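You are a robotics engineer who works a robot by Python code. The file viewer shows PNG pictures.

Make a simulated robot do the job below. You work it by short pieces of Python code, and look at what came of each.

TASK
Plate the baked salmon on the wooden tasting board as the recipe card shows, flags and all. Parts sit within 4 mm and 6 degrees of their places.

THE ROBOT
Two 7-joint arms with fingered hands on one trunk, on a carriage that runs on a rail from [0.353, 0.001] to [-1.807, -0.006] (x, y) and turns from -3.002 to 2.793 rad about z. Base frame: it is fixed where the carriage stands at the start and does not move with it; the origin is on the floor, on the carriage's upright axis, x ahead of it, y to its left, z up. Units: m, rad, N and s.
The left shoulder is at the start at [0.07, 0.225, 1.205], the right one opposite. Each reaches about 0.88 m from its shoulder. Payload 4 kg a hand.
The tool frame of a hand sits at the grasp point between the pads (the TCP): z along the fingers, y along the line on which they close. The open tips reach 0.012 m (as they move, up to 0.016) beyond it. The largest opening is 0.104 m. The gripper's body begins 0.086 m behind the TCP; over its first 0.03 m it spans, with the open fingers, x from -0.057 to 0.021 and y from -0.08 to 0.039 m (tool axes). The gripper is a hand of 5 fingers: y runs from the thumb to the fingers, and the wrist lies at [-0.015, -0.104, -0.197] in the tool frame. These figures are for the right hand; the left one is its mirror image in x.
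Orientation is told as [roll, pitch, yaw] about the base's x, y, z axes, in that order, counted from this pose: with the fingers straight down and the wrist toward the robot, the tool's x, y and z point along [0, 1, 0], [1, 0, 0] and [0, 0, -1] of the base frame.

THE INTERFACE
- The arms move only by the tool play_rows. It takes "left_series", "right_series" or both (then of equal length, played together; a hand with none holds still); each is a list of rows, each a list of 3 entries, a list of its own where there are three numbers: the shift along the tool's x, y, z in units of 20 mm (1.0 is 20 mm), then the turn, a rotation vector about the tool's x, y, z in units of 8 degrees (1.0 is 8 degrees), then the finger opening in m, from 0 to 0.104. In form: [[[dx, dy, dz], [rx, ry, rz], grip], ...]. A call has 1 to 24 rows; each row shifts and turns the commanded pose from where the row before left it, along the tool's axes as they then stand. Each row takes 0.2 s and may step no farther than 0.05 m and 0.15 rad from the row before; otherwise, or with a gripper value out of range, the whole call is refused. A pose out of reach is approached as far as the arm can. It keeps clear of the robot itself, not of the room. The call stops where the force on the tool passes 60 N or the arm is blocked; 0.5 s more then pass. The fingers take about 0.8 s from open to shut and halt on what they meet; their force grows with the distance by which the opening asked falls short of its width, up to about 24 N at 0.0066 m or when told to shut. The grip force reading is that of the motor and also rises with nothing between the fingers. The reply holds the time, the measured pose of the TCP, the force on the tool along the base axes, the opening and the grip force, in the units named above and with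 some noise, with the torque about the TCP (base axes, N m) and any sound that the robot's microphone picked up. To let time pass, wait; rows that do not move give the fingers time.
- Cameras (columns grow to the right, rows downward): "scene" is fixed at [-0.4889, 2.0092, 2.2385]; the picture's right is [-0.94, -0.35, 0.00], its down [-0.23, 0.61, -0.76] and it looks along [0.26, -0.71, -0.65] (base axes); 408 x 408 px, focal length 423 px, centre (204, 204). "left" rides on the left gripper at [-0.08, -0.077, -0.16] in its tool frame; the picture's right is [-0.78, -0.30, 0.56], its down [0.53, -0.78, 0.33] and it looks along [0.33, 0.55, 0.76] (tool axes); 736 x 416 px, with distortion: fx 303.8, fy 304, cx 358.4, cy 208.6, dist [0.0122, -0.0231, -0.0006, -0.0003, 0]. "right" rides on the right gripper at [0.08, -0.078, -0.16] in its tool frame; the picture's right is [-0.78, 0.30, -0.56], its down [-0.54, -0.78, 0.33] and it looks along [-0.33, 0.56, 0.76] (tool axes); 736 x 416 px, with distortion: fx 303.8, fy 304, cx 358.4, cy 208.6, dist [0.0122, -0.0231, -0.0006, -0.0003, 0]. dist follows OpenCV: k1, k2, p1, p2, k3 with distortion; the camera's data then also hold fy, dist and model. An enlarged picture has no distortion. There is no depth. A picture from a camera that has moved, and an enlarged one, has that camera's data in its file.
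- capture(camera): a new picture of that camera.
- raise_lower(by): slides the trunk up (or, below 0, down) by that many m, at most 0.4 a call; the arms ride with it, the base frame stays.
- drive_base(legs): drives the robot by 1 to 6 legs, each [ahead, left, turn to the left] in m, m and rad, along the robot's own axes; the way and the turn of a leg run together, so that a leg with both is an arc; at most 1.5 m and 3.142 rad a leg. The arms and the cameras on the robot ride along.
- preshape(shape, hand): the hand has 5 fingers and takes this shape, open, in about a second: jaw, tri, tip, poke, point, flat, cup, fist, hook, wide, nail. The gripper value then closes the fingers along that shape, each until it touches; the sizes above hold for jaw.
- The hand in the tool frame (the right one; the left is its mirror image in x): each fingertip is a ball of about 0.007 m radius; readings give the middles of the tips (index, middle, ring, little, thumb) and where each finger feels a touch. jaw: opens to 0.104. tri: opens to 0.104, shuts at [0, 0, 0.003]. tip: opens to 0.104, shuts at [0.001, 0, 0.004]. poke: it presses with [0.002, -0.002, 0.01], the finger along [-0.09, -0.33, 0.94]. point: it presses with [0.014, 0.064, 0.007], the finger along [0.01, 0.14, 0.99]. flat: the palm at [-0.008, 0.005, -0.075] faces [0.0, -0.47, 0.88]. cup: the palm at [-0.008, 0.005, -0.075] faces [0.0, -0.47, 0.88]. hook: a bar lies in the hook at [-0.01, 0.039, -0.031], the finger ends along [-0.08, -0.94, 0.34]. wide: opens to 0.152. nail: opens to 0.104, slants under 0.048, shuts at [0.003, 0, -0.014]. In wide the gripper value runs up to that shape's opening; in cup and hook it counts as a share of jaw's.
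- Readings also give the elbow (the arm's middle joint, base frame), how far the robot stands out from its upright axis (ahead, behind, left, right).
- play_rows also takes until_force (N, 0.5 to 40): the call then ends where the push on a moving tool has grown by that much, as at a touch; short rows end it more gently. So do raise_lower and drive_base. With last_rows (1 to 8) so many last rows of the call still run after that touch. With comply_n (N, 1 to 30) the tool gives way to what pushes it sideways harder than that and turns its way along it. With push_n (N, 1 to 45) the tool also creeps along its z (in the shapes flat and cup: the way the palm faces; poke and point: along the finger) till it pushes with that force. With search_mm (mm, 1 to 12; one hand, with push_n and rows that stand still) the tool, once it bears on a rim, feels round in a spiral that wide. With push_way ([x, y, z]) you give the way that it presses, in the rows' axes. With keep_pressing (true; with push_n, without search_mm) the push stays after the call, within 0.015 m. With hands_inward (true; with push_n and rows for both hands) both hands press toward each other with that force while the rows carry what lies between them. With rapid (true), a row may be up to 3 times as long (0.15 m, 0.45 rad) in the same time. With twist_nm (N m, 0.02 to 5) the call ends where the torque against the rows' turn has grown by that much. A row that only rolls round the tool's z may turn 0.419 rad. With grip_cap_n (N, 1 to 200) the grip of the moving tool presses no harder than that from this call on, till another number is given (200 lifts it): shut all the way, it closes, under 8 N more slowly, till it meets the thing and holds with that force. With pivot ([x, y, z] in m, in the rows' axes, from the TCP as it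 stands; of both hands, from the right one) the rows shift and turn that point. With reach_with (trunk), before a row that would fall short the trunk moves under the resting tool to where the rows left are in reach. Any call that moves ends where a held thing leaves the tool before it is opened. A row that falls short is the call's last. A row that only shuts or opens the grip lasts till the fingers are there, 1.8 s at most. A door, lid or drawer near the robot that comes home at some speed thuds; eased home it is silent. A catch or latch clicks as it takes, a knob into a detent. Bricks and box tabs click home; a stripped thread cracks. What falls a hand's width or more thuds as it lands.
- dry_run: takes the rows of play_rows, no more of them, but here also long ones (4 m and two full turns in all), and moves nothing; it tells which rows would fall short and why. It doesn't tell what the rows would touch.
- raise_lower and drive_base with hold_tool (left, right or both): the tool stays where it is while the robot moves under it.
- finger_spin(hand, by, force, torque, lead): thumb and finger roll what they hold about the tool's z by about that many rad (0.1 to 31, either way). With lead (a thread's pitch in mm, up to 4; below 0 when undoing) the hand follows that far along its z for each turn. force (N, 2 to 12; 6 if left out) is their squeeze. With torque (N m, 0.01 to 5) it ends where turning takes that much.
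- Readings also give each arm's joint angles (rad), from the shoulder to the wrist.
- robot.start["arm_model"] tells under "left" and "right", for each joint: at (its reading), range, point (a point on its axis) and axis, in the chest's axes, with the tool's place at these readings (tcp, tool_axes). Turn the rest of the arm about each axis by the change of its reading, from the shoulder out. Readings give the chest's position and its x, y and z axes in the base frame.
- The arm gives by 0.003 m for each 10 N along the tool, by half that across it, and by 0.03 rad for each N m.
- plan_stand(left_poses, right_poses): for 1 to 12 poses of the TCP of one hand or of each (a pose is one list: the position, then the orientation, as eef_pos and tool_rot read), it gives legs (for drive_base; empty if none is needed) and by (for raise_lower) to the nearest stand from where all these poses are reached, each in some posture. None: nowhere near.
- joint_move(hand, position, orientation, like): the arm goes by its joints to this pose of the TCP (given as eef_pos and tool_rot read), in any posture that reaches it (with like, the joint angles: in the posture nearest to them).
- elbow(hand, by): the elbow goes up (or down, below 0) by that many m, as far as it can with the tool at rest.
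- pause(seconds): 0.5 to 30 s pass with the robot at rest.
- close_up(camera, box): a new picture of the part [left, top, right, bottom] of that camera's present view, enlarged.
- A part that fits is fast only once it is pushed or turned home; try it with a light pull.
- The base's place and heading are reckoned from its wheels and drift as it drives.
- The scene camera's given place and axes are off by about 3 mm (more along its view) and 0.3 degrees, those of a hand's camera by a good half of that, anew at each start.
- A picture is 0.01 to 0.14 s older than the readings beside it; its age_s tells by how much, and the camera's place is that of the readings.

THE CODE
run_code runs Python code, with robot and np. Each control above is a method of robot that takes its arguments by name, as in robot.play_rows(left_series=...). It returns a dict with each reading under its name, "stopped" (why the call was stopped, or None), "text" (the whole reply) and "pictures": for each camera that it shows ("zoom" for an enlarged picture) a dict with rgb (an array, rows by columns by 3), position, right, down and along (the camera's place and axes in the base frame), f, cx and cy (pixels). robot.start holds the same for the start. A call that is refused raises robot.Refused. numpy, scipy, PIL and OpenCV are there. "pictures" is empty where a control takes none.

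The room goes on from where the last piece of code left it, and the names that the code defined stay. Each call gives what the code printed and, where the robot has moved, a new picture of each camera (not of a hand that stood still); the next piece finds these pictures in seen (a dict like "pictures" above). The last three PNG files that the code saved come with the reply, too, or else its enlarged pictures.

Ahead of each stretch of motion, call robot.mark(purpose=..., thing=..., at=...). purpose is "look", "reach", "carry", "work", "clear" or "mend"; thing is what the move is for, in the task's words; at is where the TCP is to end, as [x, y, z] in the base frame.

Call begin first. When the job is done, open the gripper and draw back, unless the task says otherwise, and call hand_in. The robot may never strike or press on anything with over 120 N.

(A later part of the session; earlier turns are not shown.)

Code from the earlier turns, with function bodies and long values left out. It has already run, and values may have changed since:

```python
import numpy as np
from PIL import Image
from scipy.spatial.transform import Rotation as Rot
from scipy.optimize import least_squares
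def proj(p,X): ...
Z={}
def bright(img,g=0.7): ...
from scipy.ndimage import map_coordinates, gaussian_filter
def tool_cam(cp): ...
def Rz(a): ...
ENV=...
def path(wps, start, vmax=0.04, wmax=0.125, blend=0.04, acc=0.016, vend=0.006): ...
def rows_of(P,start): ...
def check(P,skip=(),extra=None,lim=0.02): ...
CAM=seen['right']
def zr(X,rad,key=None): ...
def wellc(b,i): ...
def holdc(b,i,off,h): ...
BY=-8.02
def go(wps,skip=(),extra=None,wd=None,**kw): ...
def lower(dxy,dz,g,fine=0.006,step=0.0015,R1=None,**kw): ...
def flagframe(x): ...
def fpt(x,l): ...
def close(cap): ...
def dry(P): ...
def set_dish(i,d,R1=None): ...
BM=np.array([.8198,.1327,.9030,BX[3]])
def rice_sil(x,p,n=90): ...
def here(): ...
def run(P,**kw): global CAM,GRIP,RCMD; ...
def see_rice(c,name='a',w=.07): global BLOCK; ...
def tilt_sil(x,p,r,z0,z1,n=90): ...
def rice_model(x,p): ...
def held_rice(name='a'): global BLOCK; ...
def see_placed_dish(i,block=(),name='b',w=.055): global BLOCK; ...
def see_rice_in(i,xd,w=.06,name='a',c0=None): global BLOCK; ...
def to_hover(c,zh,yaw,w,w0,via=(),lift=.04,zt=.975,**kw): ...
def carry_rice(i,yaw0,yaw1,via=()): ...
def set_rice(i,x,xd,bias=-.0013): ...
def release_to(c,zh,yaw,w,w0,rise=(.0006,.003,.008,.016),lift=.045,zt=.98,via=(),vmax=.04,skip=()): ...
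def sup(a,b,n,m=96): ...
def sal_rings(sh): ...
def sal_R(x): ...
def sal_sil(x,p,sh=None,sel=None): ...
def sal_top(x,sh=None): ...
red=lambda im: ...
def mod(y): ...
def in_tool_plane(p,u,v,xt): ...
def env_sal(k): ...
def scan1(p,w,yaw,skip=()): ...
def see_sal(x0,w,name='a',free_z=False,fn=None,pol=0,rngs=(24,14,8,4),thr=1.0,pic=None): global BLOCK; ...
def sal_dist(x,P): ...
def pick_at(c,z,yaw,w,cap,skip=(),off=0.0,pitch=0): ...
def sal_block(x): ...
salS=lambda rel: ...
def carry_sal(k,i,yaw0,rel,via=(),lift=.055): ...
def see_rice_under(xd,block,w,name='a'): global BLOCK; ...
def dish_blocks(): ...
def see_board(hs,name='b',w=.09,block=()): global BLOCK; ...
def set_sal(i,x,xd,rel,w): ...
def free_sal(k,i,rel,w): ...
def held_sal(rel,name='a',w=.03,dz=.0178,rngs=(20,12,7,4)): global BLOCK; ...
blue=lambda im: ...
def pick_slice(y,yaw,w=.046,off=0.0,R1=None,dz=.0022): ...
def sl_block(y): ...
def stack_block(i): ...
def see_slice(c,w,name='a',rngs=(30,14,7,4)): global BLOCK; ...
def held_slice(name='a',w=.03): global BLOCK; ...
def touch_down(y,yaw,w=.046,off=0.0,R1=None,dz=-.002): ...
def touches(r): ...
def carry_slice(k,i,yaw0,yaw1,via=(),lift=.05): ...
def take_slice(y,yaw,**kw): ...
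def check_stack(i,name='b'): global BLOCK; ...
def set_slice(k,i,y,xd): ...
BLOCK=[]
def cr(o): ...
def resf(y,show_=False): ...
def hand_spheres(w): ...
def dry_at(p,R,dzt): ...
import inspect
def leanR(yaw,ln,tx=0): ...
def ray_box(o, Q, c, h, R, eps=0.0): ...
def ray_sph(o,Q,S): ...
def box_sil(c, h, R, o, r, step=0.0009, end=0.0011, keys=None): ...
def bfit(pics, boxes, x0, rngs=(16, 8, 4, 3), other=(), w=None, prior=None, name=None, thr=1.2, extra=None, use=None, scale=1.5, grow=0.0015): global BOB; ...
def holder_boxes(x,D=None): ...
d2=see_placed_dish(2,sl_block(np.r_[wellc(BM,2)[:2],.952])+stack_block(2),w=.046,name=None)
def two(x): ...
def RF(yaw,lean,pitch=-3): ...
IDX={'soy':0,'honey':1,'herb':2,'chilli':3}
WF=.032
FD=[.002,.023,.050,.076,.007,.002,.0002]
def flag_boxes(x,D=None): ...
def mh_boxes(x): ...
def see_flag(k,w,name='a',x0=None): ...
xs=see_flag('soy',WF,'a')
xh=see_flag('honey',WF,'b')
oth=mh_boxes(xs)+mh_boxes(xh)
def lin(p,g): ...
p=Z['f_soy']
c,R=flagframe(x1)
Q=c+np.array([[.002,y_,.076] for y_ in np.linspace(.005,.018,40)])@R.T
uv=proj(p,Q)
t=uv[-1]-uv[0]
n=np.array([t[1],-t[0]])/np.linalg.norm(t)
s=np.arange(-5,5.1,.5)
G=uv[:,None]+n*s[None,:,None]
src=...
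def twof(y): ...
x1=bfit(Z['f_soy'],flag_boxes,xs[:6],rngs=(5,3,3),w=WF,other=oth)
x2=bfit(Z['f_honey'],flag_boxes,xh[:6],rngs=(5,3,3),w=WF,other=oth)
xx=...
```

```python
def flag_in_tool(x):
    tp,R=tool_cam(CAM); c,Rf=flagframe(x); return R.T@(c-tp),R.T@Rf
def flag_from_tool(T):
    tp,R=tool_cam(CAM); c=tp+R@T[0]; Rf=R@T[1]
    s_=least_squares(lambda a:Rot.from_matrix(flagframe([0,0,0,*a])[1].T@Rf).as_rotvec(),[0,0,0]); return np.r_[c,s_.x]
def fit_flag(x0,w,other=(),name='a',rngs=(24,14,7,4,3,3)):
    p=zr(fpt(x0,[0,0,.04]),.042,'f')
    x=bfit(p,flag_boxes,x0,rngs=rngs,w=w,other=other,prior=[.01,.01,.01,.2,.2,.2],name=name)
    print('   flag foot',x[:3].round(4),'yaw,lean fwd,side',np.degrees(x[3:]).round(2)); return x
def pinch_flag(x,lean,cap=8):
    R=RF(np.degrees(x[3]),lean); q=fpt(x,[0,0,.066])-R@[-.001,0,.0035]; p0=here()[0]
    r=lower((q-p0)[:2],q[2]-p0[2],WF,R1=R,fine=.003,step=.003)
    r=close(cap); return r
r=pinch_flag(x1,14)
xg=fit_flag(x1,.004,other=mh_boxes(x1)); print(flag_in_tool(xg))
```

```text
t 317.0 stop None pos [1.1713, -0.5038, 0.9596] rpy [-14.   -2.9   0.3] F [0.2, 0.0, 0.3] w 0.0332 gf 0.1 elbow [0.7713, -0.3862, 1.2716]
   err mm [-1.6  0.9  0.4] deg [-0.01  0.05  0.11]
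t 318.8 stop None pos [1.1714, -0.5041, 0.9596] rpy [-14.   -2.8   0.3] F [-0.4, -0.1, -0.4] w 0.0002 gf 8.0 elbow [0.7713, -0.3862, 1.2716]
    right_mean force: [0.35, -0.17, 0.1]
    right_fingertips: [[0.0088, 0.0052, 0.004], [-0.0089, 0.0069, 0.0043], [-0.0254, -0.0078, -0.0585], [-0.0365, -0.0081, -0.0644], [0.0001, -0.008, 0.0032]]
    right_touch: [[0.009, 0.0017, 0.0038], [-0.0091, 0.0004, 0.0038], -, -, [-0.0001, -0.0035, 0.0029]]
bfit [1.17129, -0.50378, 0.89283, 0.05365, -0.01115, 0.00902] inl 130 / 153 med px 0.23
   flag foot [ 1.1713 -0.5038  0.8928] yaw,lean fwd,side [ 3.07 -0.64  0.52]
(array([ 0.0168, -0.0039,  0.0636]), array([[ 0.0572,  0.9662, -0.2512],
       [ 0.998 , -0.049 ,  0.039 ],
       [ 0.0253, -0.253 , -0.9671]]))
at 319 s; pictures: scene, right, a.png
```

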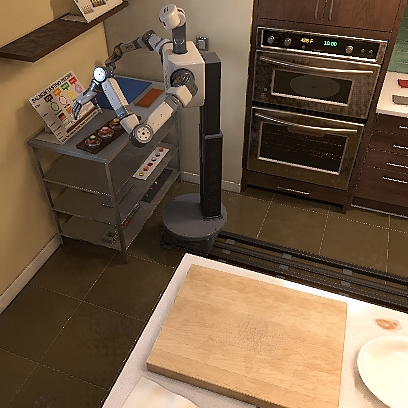

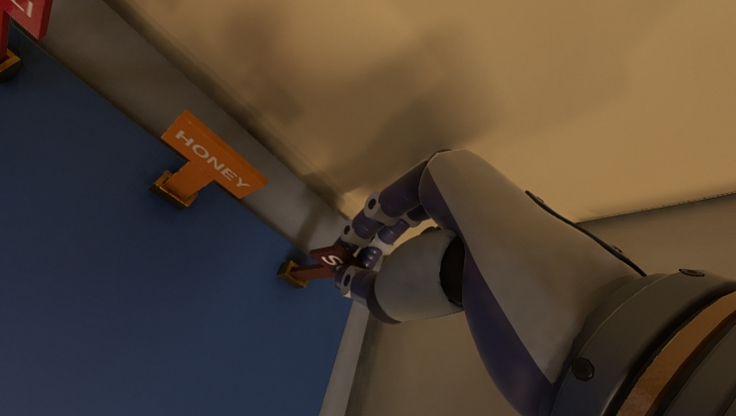

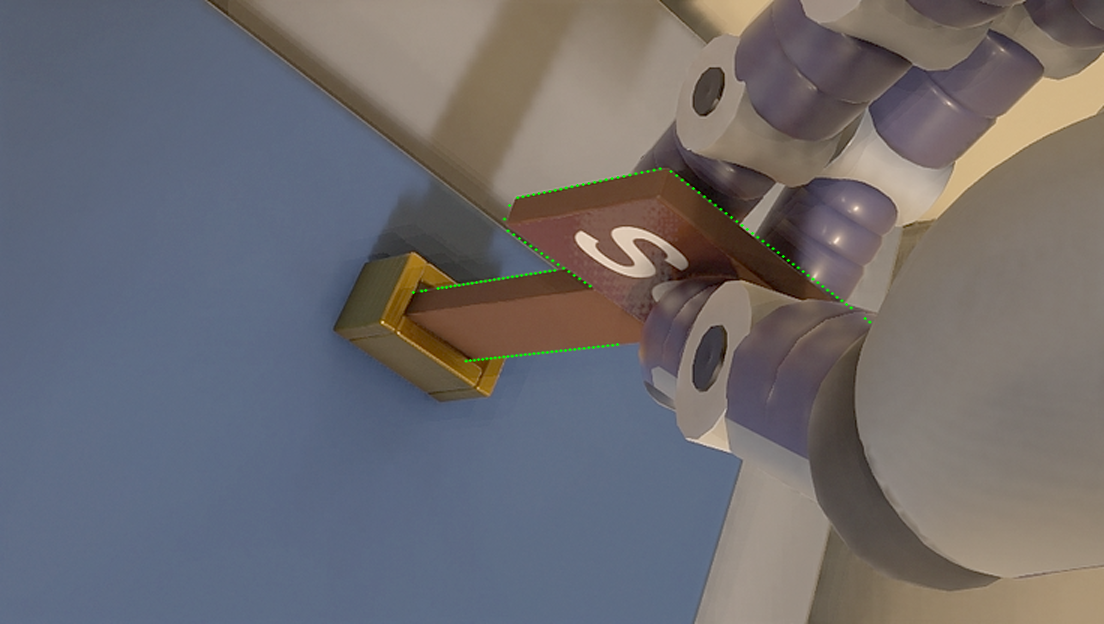

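```python
CP=np.array([0,-.0012,.0035])
def cp_flag(x):
    tp,R=tool_cam(CAM); c,Rf=flagframe(x); return Rf.T@(tp+R@CP-c)
def fit_mh(x0,fl):
    return bfit(Z['f'],mh_boxes,x0[:4],rngs=(14,8,4,3),other=flag_boxes(fl),w=.004,prior=[.01,.01,1e-5,.02])
ph=zr(fpt(x2,[0,0,.04]),.045); xh2=bfit(ph,flag_boxes,x2,rngs=(20,10,5,3,3),other=mh_boxes(x2))
zm=xh2[2]; mh=fit_mh([x1[0],x1[1],zm,x1[3]],xg)
xg2=bfit(Z['f'],flag_boxes,[x1[0],x1[1],zm,*xg[3:]],rngs=(14,7,4,3,3),w=.004,other=mh_boxes(mh),prior=[.01,.01,1e-5,.2,.2,.2],name='a',grow=.003); print(BOB)
print(np.degrees(xg2[3:]),xg2[:3]-mh[:3],cp_flag(xg2))
```

```text
bfit [1.17394, -0.4064, 0.88984, -0.01334, 0.00485, -0.00078] inl 207 / 211 med px 0.06
bfit [1.17308, -0.50646, 0.88984, -0.0121] inl 62 / 63 med px 0.06
bfit [1.17133, -0.504, 0.88984, 0.04898, 0.01033, 0.03426] inl 120 / 132 med px 0.24
[(0, 0, (2, -1, -1), 27, 0.07), (0, 0, (2, 1, 1), 29, 0.17), (0, 1, (0, 1, -1), 1, 2.54), (0, 1, (1, -1, -1), 15, -0.12), (0, 1, (1, 1, 1), 28, -0.02), (0, 1, (2, 1, 1), 26, -0.04)]
[2.8065 0.5916 1.963 ] [-0.0018  0.0025  0.    ] [-0.0012  0.0007  0.0654]
at 319 s; pictures: a.png
```

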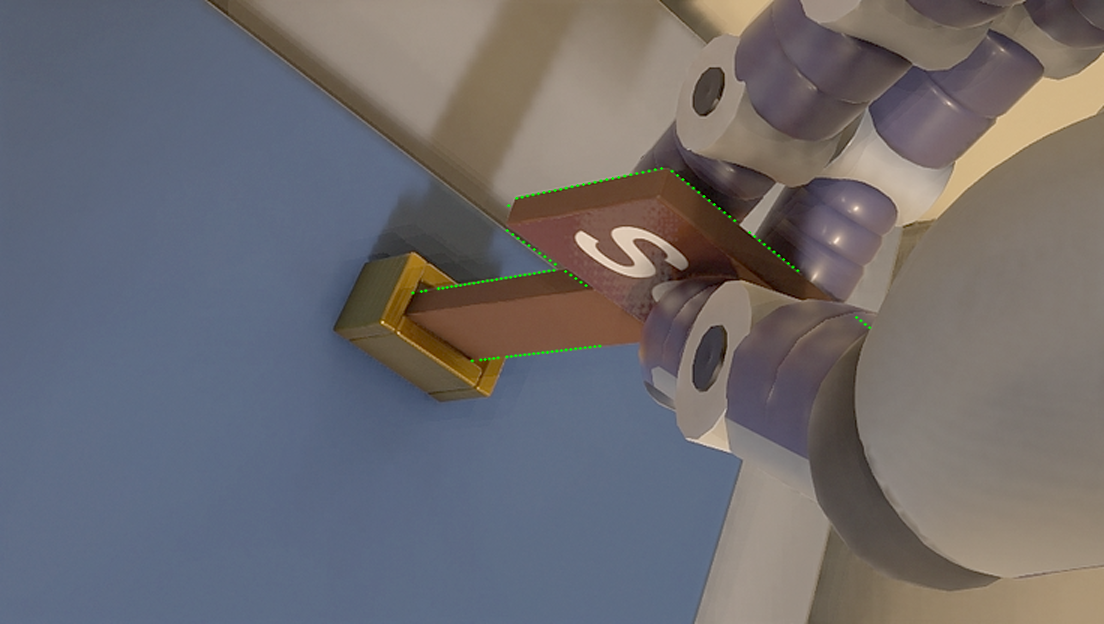

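```python
xg2=bfit(Z['f'],flag_boxes,[mh[0],mh[1],zm,.05,-.03,-.01],rngs=(8,5,4,3,3),w=.004,other=mh_boxes(mh),prior=[.0002,.0002,1e-5,.2,.2,.2],name='a',grow=.003,scale=2); print(BOB)
print(np.degrees(xg2[3:]),xg2[:3]-mh[:3],cp_flag(xg2))
p=zr(fpt(xg2,[0,.005,.062]),.018); Image.fromarray(bright(p['rgb'],.55)).resize((1104,624),Image.LANCZOS).save('b.png')
```

```text
bfit [1.17247, -0.50545, 0.88984, 0.03866, -0.00402, 0.01784] inl 117 / 130 med px 0.14
[(0, 0, (2, -1, -1), 27, 0.03), (0, 0, (2, 1, 1), 30, 0.13), (0, 1, (0, 1, -1), 2, 0.64), (0, 1, (1, -1, -1), 14, -1.75), (0, 1, (1, 1, 1), 25, -0.03), (0, 1, (2, 1, 1), 26, -0.06)]
[ 2.2151 -0.2306  1.0221] [-0.0006  0.001   0.    ] [-0.0013  0.0011  0.0654]
at 319 s; pictures: a.png, b.png
```

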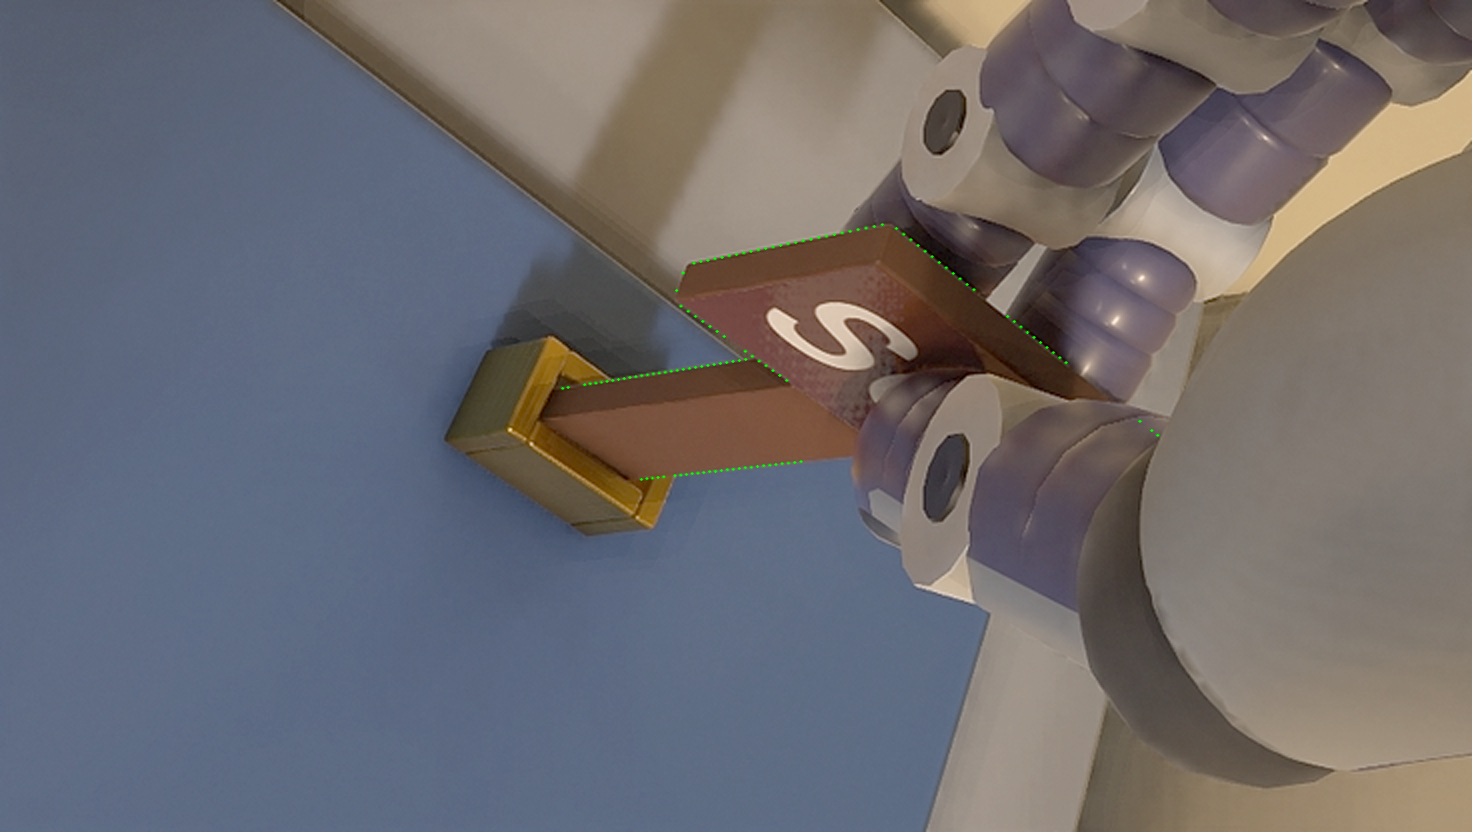

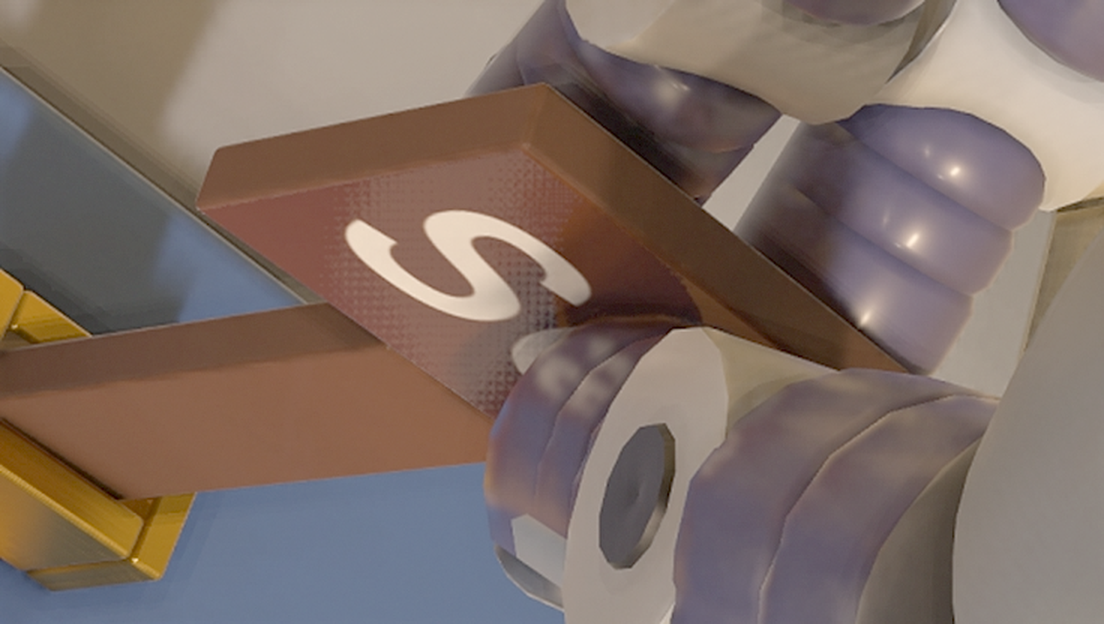

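```python
def flag_spheres(T):
    L=[[0,0,z,.0075] for z in np.arange(.006,.05,.007)]+[[0,y_,z,.005] for y_ in(-.019,-.01,0,.01,.019) for z in(.055,.071)]
    L=np.array(L); return np.c_[T[0]+L[:,:3]@T[1].T,L[:,3]]
def pose_for(T,foot,yaw):
    R=Rz(yaw)@T[1].T; return np.array(foot)-R@T[0],R
HY=-7.9
def carry_flag(k,T,via):
    i=IDX[k]; h=holdc(BM,i,.07,.016); q,R=pose_for(T,h+[0,0,.007],HY)
    robot.mark(purpose='carry',thing=k+' flag',at=(q-[0,0,.023]).tolist())
    for e in('flag_','stem_'): ENV.pop(e+k,None)
    p0,Rr,_=here(); P=[(p0+[0,0,z],Rr,0) for z in(.003,.009,.017)]
    P+=path([(p0+[0,0,.04],Rr,0)]+[(v,Rr if j==0 else R,0) for j,v in enumerate(via)]+[(q+[0,0,.025],R,0),(q,R,0)],P[-1],vmax=.042,acc=.013,wmax=.12,blend=.02,vend=.004)
    check([(a,b,.004) for a,b,g in P],extra=flag_spheres(T),skip=('mh_'+k,))
    return P
xg=np.r_[mh[:2],zm,np.radians([2.8,-.8,0])]; T=flag_in_tool(xg)
P=carry_flag('soy',T,[[1.10,-.47,1.015],[.945,-.05,1.025]]); 
print(len(P)); ok=dry(P[:24]); 
rows=rows_of([P[2]]+P[8::2]+[P[-1]],here()); print(robot.dry_run(right_series=rows)['text'].split('\n')[0])
```

```text
29 rows; near: {'table': (10, 0), 'board': (18, 28), 'mat': (3, 0), 'h1': (4, 28), 'W1': (18, 28)}
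29
every row is in reach | wrist 0.349..0.634
every row is in reach
at 319 s; pictures: scene
```

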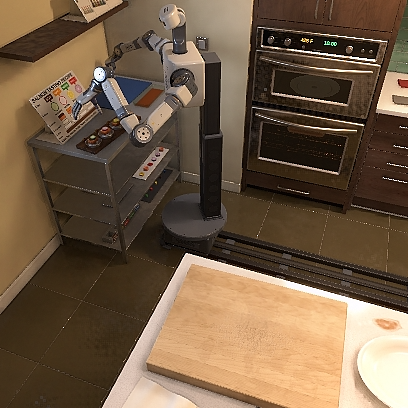

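```python
p0,Rr,_=here(); P=[(p0+[0,0,z],Rr,0) for z in(.003,.009,.017,.026,.034,.04)]
r=run(P); xl=fit_flag(flag_from_tool(T),.004); print(BOB); print(cp_flag(xl))
```

```text
t 320.4 stop None pos [1.1722, -0.5037, 1.0011] rpy [-14.2  -2.9   0.2] F [-0.6, -0.1, 0.4] w 0.0002 gf 8.0 elbow [0.7633, -0.4023, 1.2902]
    right_touch: [[0.0088, 0.0003, 0.0044], [-0.0085, -0.0002, 0.0043], -, -, [0.0004, -0.0044, 0.0023]]
   err mm [-0.3  0.4  3.2] deg [-0.14 -0.04  0.08]
bfit [1.17041, -0.50558, 0.93456, 0.03804, -0.00205, -0.00761] inl 177 / 187 med px 0.16
   flag foot [ 1.1704 -0.5056  0.9346] yaw,lean fwd,side [ 2.18 -0.12 -0.44]
[(0, 0, (1, -1, -1), 12, -0.08), (0, 0, (2, -1, -1), 43, 0.02), (0, 0, (2, 1, 1), 44, 0.01), (0, 1, (0, 1, -1), 2, 0.1), (0, 1, (1, -1, -1), 16, 0.03), (0, 1, (1, 1, 1), 38, 0.05), (0, 1, (2, 1, 1), 26, -0.04)]
[ 0.0003 -0.      0.0639]
at 320 s; pictures: scene, right, a.png
```

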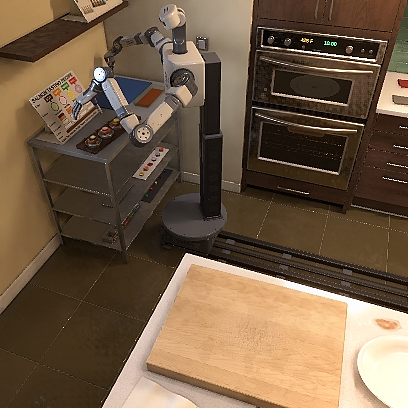

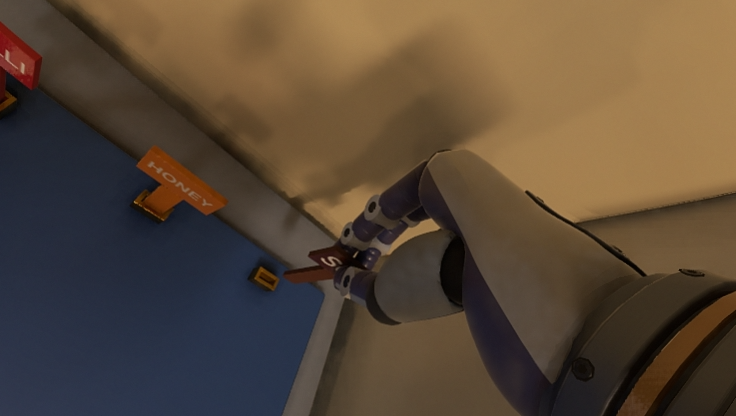

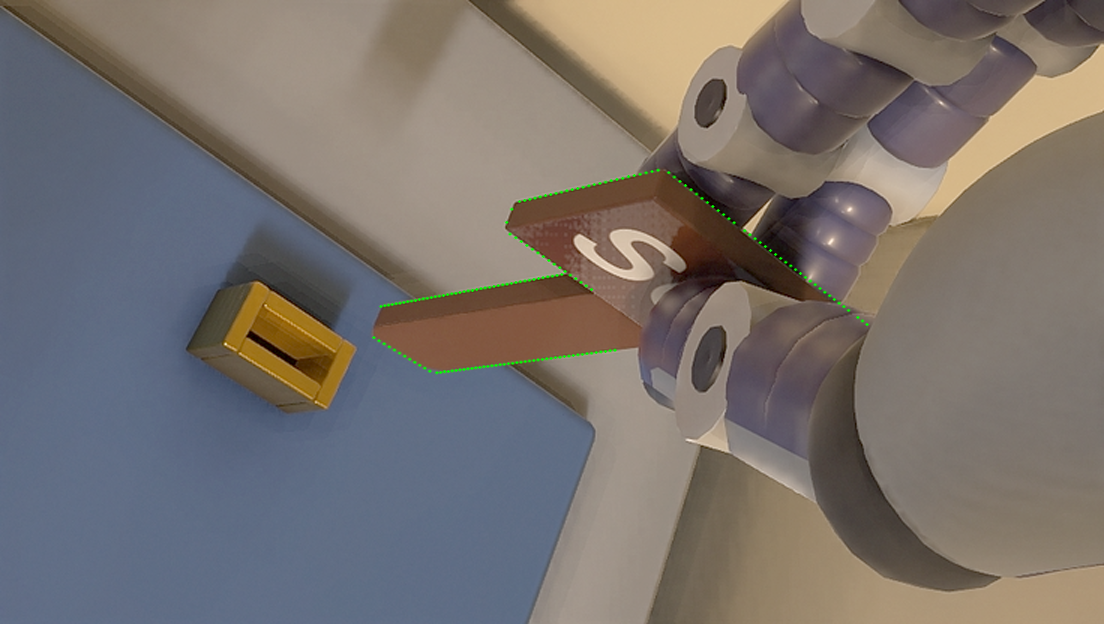

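```python
def flag_pics(x): return [zr(fpt(x,[0,.004,.062]),.02),zr(fpt(x,[0,0,.018]),.02)]
def cp_prior(c0,s): return lambda y:(cp_flag(y)-np.array(c0))/np.array(s)
pp=flag_pics(xl)
xa=bfit(pp,flag_boxes,xl,rngs=(8,5,4,3),w=.004,grow=.003,name='a',scale=1.3); print(BOB); print(cp_flag(xa),np.degrees(xa[3:]))
for zc in (.064,.0648,.0655):
    xb=bfit(pp,flag_boxes,xl,rngs=(8,5,4,3),w=.004,grow=.003,extra=cp_prior([0,0,zc],[1,1,3e-6])); print(cp_flag(xb),np.degrees(xb[3:]),[(b[0],b[1],b[2],b[4]) for b in BOB if b[3]>5])
```

```text
bfit [1.17082, -0.50601, 0.93347, 0.02946, -0.00139, -0.0037] inl 264 / 278 med px 0.20
[(0, 0, (1, -1, -1), 6, 0.19), (0, 0, (2, -1, -1), 38, 0.24), (0, 0, (2, 1, 1), 40, -0.01), (0, 1, (0, 1, -1), 2, 0.06), (0, 1, (1, -1, -1), 16, -0.15), (0, 1, (1, 1, 1), 29, -0.15), (0, 1, (2, 1, 1), 26, 0.02), (1, 0, (1, -1, -1), 11, 0.0), (1, 0, (2, -1, -1), 38, 0.03), (1, 0, (2, 1, 1), 43, 0.04), (1, 1, (0, 1, -1), 2, -0.09), (1, 1, (1, -1, -1), 16, -0.41), (1, 1, (1, 1, 1), 4, -0.32), (1, 1, (2, 1, 1), 7, -0.19)]
[-0.0001  0.0007  0.065 ] [ 1.688  -0.0799 -0.2117]
bfit [1.17081, -0.50599, 0.93349, 0.02951, -0.00146, -0.00371] inl 266 / 281 med px 0.20
[-0.0001  0.0006  0.065 ] [ 1.6908 -0.0835 -0.2124] [(0, 0, (1, -1, -1), 0.18), (0, 0, (2, -1, -1), 0.24), (0, 0, (2, 1, 1), -0.01), (0, 1, (1, -1, -1), -0.14), (0, 1, (1, 1, 1), -0.14), (0, 1, (2, 1, 1), 0.02), (1, 0, (1, -1, -1), -0.0), (1, 0, (2, -1, -1), 0.04), (1, 0, (2, 1, 1), 0.05), (1, 1, (1, -1, -1), -0.4), (1, 1, (2, 1, 1), -0.19)]
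bfit [1.17075, -0.50589, 0.93364, 0.02958, -0.00194, -0.00369] inl 268 / 282 med px 0.18
[-0.      0.0005  0.0648] [ 1.695  -0.1112 -0.2112] [(0, 0, (1, -1, -1), 0.17), (0, 0, (2, -1, -1), 0.28), (0, 0, (2, 1, 1), 0.01), (0, 1, (1, -1, -1), -0.1), (0, 1, (1, 1, 1), -0.09), (0, 1, (2, 1, 1), 0.01), (1, 0, (1, -1, -1), -0.02), (1, 0, (2, -1, -1), 0.04), (1, 0, (2, 1, 1), 0.09), (1, 1, (1, -1, -1), -0.36), (1, 1, (2, 1, 1), -0.15)]
bfit [1.17103, -0.50635, 0.93294, 0.02861, 1e-05, -0.0036] inl 272 / 281 med px 0.26
[-0.0004  0.001   0.0655] [ 1.6391  0.0004 -0.2062] [(0, 0, (1, -1, -1), 0.25), (0, 0, (2, -1, -1), 0.12), (0, 0, (2, 1, 1), -0.07), (0, 1, (1, -1, -1), -0.25), (0, 1, (1, 1, 1), -0.44), (0, 1, (2, 1, 1), 0.06), (1, 0, (1, -1, -1), 0.05), (1, 0, (2, -1, -1), -0.09), (1, 0, (2, 1, 1), 0.02), (1, 1, (1, -1, -1), -0.51), (1, 1, (2, 1, 1), -0.24)]
at 320 s; pictures: a.png
```

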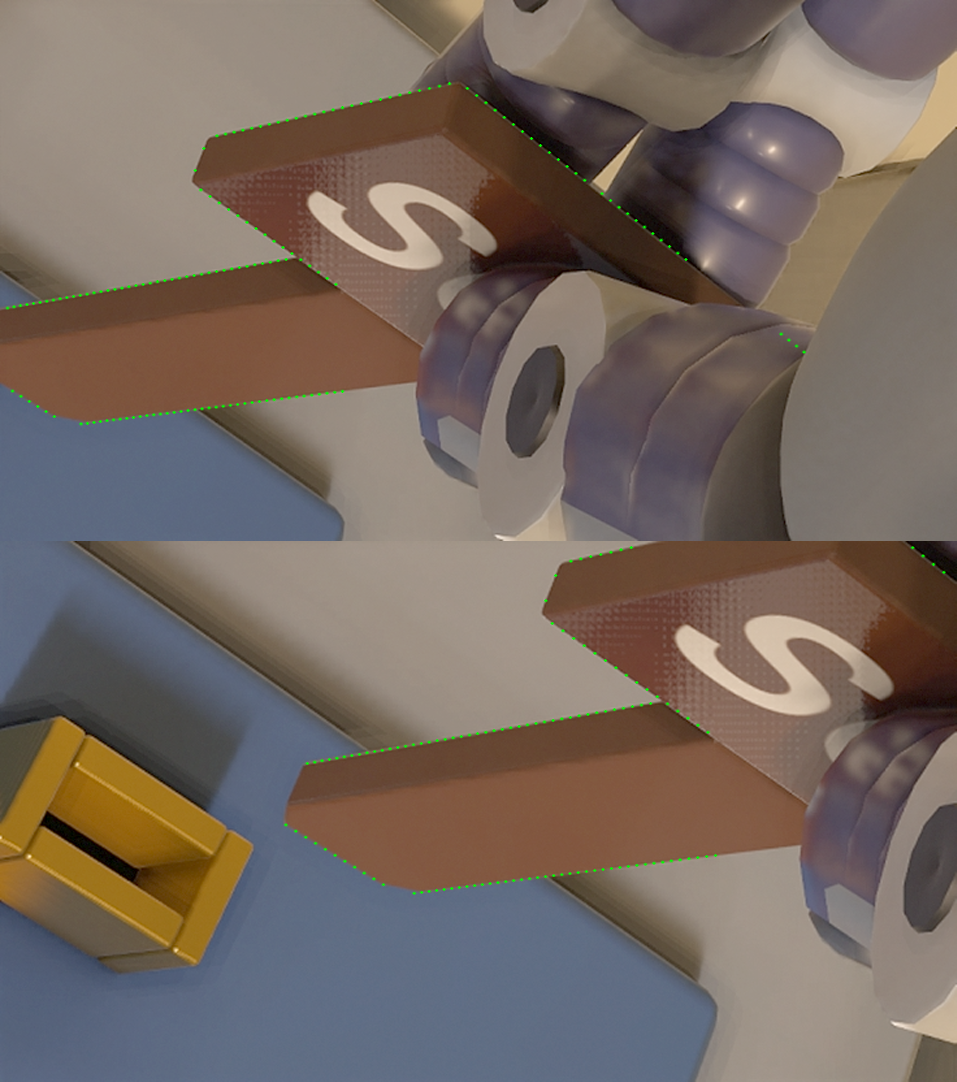

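```python
def carry2(k,T,via,gap=.006):
    i=IDX[k]; h=holdc(BM,i,.07,.016); q,R=pose_for(T,h+[0,0,gap],HY); p0,Rr,_=here()
    P=go([(v,Rr if j==0 else R,0) for j,v in enumerate(via)]+[(q+[0,0,.022],R,0),(q,R,0)],extra=flag_spheres(T),wd=.004,vmax=.049,acc=.016,wmax=.13,blend=.015,vend=.005)
    return P
CPF=np.array([-.0002,.0008,.0652]); T=flag_in_tool(xa)
P=carry2('soy',T,[[1.125,-.46,1.012],[.955,-.03,1.02]])
if dry(P):
    r=run(P); p=zr(holdc(BM,0,.07,.03),.05); Image.fromarray(bright(p['rgb'],.7)).resize((1104,624),Image.LANCZOS).save('a.png')
```

```text
22 rows; near: {'board': (18, 21), 'h1': (3, 21), 'W1': (18, 21)}
every row is in reach | wrist 0.364..0.616
t 325.2 stop None pos [0.9154, 0.289, 0.9936] rpy [-13.9  -2.9  -9.2] F [0.3, -0.6, -0.5] w 0.0002 gf 7.7 elbow [0.8224, 0.0224, 1.2372]
    right_touch: [[0.0094, -0.0001, 0.0035], [-0.0084, 0.001, 0.0043], -, -, [-0.0002, -0.0035, 0.0036]]
   err mm [ 2.4  1.2 -0.8] deg [ 0.08  0.09 -0.04]
at 325 s; pictures: scene, right, a.png
```

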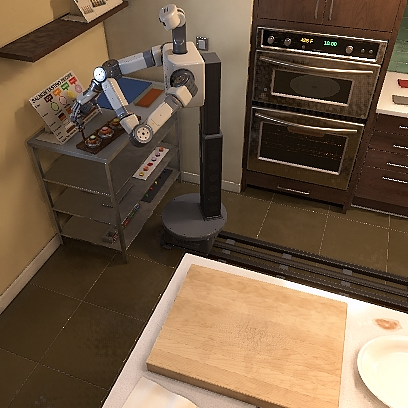

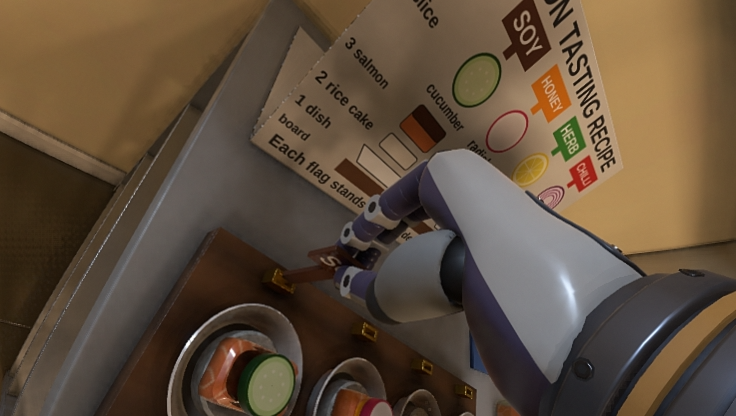

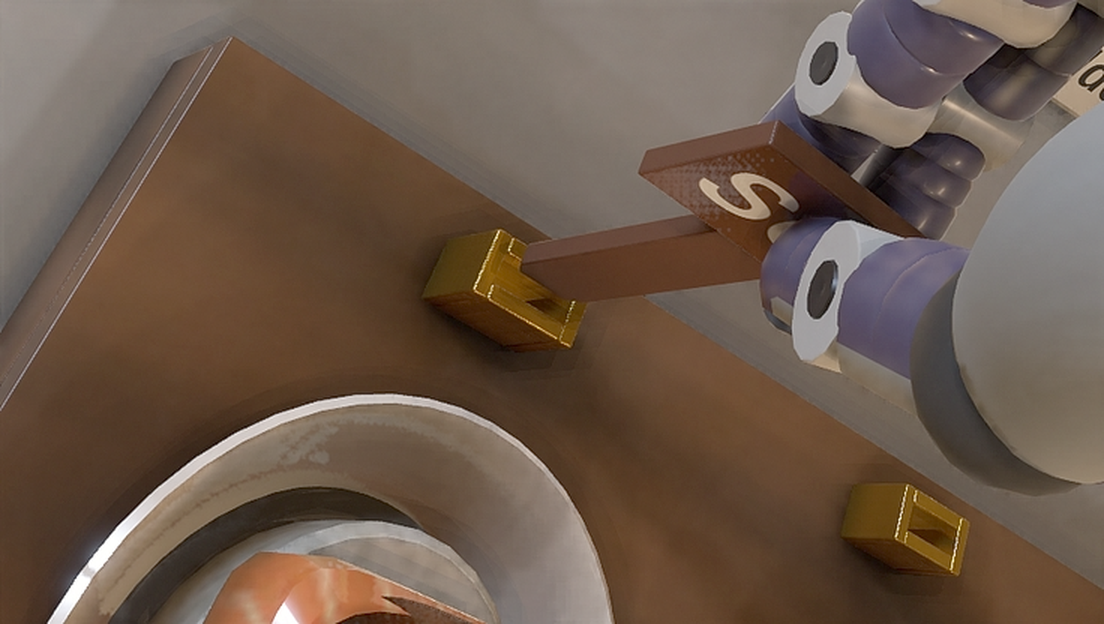

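```python
def row_boxes(x,js,i):
    R=Rot.from_euler('z',x[3]).as_matrix(); B=[]
    for j in js: B+=holder_boxes([*(np.array(x[:3])+R@[0,-.11*(j-i),0]),x[3]])
    return B
def see_slot(i,fl,w=.004,name='b',rngs=(30,16,8,4,3)):
    c=holdc(BM,i,.07,.016); global BLOCK
    xd=see_placed_dish(i,sl_block(np.r_[wellc(BM,i)[:2],.952])+stack_block(i),w=w,name=None)
    c=np.r_[(xd+Rz(HY)@[.0697,0,0])[:2],xd[2]-.0018]
    p=zr(c-[0,0,.004],.02,'slot')
    h=bfit(p,holder_boxes,[*c,np.radians(HY)],rngs=rngs,other=flag_boxes(fl) if fl is not None else (),prior=[.01,.01,2e-5,.002],name=name,thr=.8)
    print('   slot - dish',Rz(-HY)@(h[:3]-xd)); return h
def held_flag(T,name='a',w=.004,other=(),s=.0002):
    x0=flag_from_tool(T); pp=flag_pics(x0)
    x=bfit(pp,flag_boxes,x0,rngs=(24,12,6,4,3),w=w,grow=.003,name=name,scale=1.2,other=other,thr=.8,extra=cp_prior(CPF,[s,s,s]))
    print('   cp',cp_flag(x),'yaw,lean',np.degrees(x[3:]).round(2)); return x
def rel(x,h):
    e=Rz(-np.degrees(h[3]))@(x[:3]-h[:3]); print('   foot - slot mm',(e*1000).round(2),'yaw',np.degrees(x[3]-h[3]).round(2),'lean',np.degrees(x[4:]).round(2)); return e
xf=held_flag(T); print([(b[0],b[1],b[2],b[4]) for b in BOB if b[3]>5]); h=see_slot(0,xf); print(BOB); rel(xf,h)
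js=[0,1,2,3]; pr=[Z['slot']]+[zr(holdc(BM,j,.07,.012),.025) for j in js[1:]]
hh=bfit(pr,lambda x:row_boxes(x,js,0),h,rngs=(10,6,4,3),other=flag_boxes(xf),thr=.8); rel(xf,hh)
```

```text
bfit [0.91432, 0.28737, 0.92325, -0.14133, 0.01062, 0.00021] inl 254 / 272 med px 0.26
   cp [-0.0006  0.0008  0.066 ] yaw,lean [-8.1   0.61  0.01]
[(0, 0, (2, -1, -1), 0.47), (0, 0, (2, 1, 1), 0.05), (0, 1, (1, -1, -1), 0.11), (0, 1, (1, 1, 1), -0.01), (0, 1, (2, 1, 1), -0.15), (1, 0, (1, -1, -1), -0.06), (1, 0, (2, -1, -1), 0.08), (1, 0, (2, 1, 1), 0.31), (1, 1, (1, -1, -1), -0.01)]
fit [0.8449 0.2959 0.9209] inl 67 / 67 of 120 med px 0.24
bfit [0.91298, 0.28588, 0.91909, -0.13996] inl 85 / 86 med px 0.22
   slot - dish [ 0.0688 -0.0006 -0.0018]
[(0, 0, (1, -1, -1), 14, -0.06), (0, 0, (1, 1, 1), 13, -0.25), (0, 2, (0, -1, 1), 6, -0.26), (0, 2, (1, -1, -1), 2, 0.22), (0, 2, (2, -1, -1), 15, -0.29), (0, 3, (0, -1, 1), 4, -0.26), (0, 3, (0, 1, -1), 10, -0.36), (0, 3, (1, -1, -1), 2, -0.07), (0, 3, (1, 1, 1), 2, 0.32), (0, 3, (2, 1, 1), 14, -0.12)]
   foot - slot mm [1.12 1.66 4.16] yaw -0.08 lean [0.61 0.01]
bfit [0.91275, 0.28636, 0.91992, -0.13909] inl 363 / 404 med px 0.26
   foot - slot mm [1.41 1.22 3.33] yaw -0.13 lean [0.61 0.01]
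at 325 s; pictures: a.png, b.png
```

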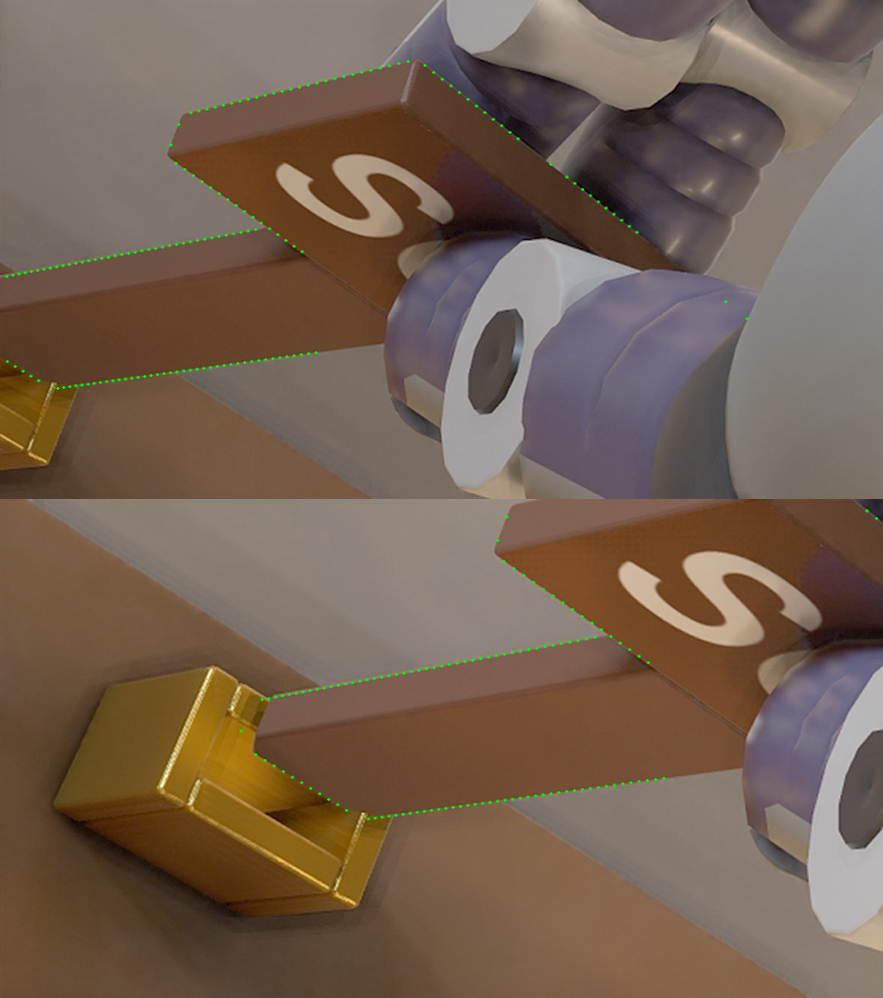

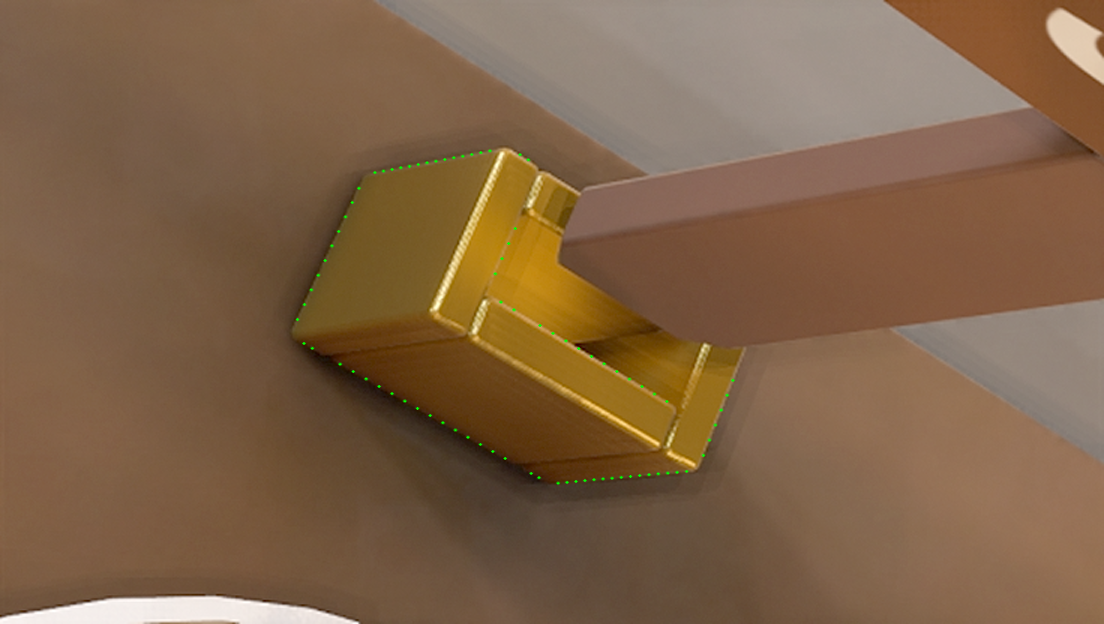

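```python
def nudge(e,dz,n=2):
    p0,Rr,_=here(); d=-(Rz(HY)@[e[0],e[1],0]); P=[(p0+d*min(1,(k+1)/max(n-1,1))+[0,0,-dz*(k+1)/n],Rr,0) for k in range(n)]
    return run(P)
T=flag_in_tool(xf); CPF=np.array([-.0003,.0008,.0654])
r=nudge([.00115,.0016],.002)
xf=held_flag(T); h=see_slot(0,xf); e=rel(xf,h)
```

```text
t 325.9 stop None pos [0.9135, 0.2873, 0.9903] rpy [-13.9  -2.9  -9.2] F [-0.5, 0.7, 0.8] w 0.0002 gf 7.4 elbow [0.8221, 0.0205, 1.231]
    right_touch: [[0.0089, 0.0, 0.0036], [-0.0086, 0.0004, 0.004], -, -, [-0.0003, -0.0037, 0.0034]]
   err mm [ 1.  -0.7  0.1] deg [ 0.09 -0.05 -0.05]
bfit [0.91405, 0.28571, 0.92182, -0.1437, 0.00653, 0.00277] inl 257 / 269 med px 0.28
   cp [-0.0003  0.0005  0.0655] yaw,lean [-8.23  0.37  0.16]
fit [0.8457 0.2957 0.9216] inl 69 / 69 of 120 med px 0.21
bfit [0.91384, 0.28559, 0.91982, -0.14129] inl 79 / 89 med px 0.22
   slot - dish [ 0.0689 -0.0006 -0.0018]
   foot - slot mm [0.19 0.15 2.  ] yaw -0.14 lean [0.37 0.16]
at 326 s; pictures: scene, a.png, b.png
```

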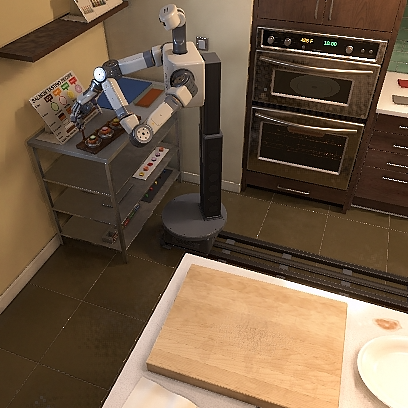

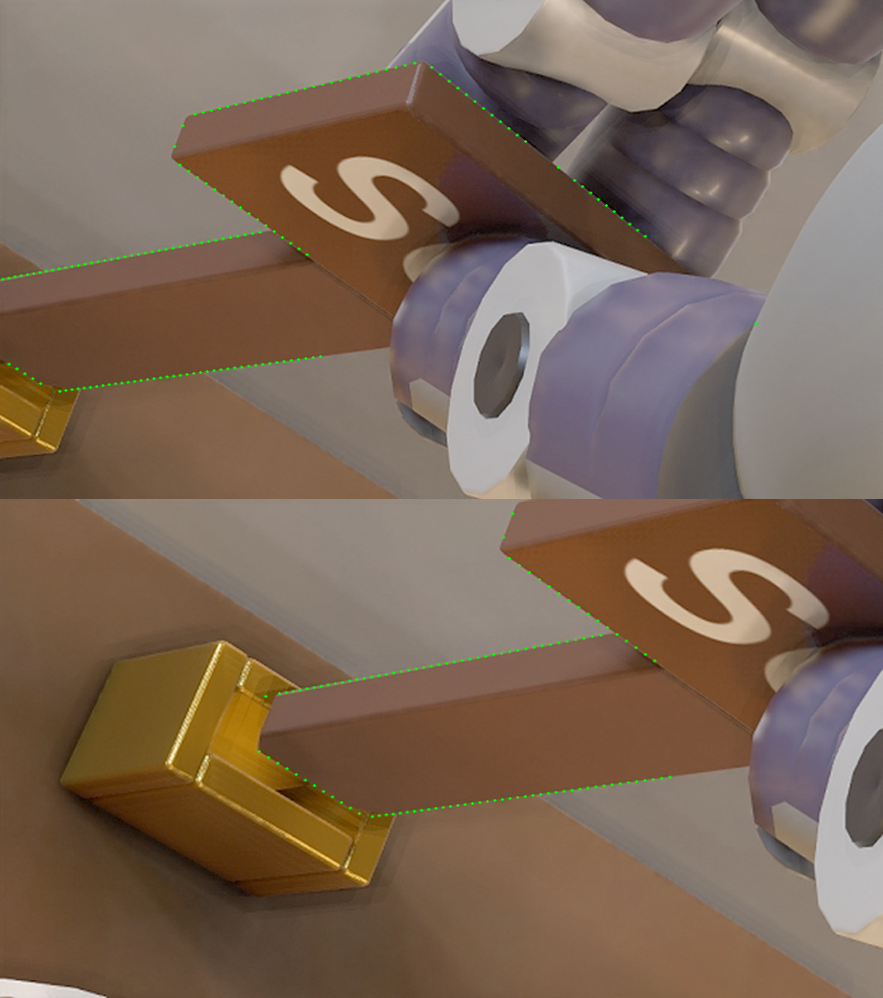

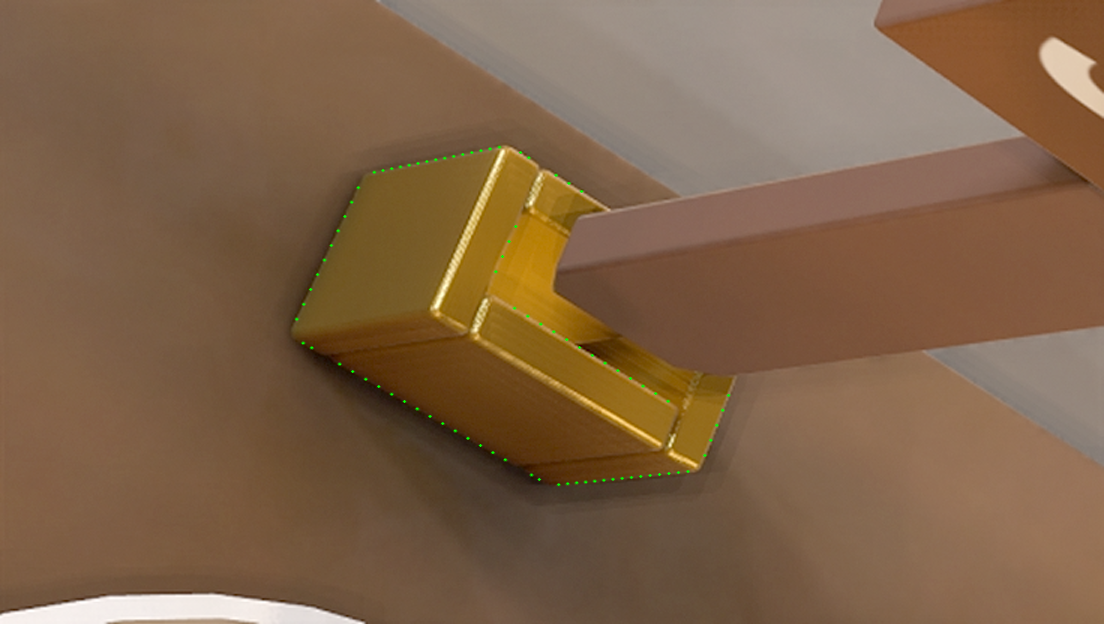

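```python
def insert(e,T,i):
    p0,Rr,_=here(); d=-(Rz(HY)@[e[0],e[1],0]); D=e[2]+.016+.0012
    zs=[.0015,.003,.0045,.006,.009,.012]; zs=[z+e[2]-.002 for z in zs]; zs+=list(np.linspace(zs[-1],D,5)[1:])
    r=run([(p0+d+[0,0,-z],Rr,0) for z in zs],until_force=2.5); print('   went down',p0[2]-here()[0][2])
    x0=flag_from_tool(T); h=see_slot(i,x0); x=held_flag(T,other=holder_boxes(h)); return x,h,rel(x,h)
T=flag_in_tool(xf); xf,h,e=insert(e,T,0)
```

```text
t 328.7 stop stopped in row 10 (right hand): the force on the tool changed by as much as pos [0.9135, 0.2865, 0.973] rpy [-13.9  -2.9  -9.2] F [-0.3, 0.4, 0.6] w 0.0002 gf 7.4 elbow [0.8195, 0.0246, 1.2249]
    right_touch: [[0.0081, -0.0003, 0.0036], [-0.0086, 0.0011, 0.0039], -, -, [0.0004, -0.0037, 0.0028]]
   err mm [-2.   1.1  1.1] deg [ 0.02  0.09 -0.01]
   went down 0.018132609564064928
fit [0.8438 0.2966 0.9212] inl 64 / 64 of 120 med px 0.01
bfit [0.91184, 0.28666, 0.91943, -0.14211] inl 82 / 88 med px 0.19
   slot - dish [ 0.0688 -0.0005 -0.0018]
bfit [0.9113, 0.28664, 0.90378, -0.14368, 0.01442, 0.00085] inl 194 / 197 med px 0.20
   cp [-0.0003  0.0005  0.0654] yaw,lean [-8.23  0.83  0.05]
   foot - slot mm [ -0.54  -0.09 -15.65] yaw -0.09 lean [0.83 0.05]
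at 329 s; pictures: scene, right, b.png, a.png
```

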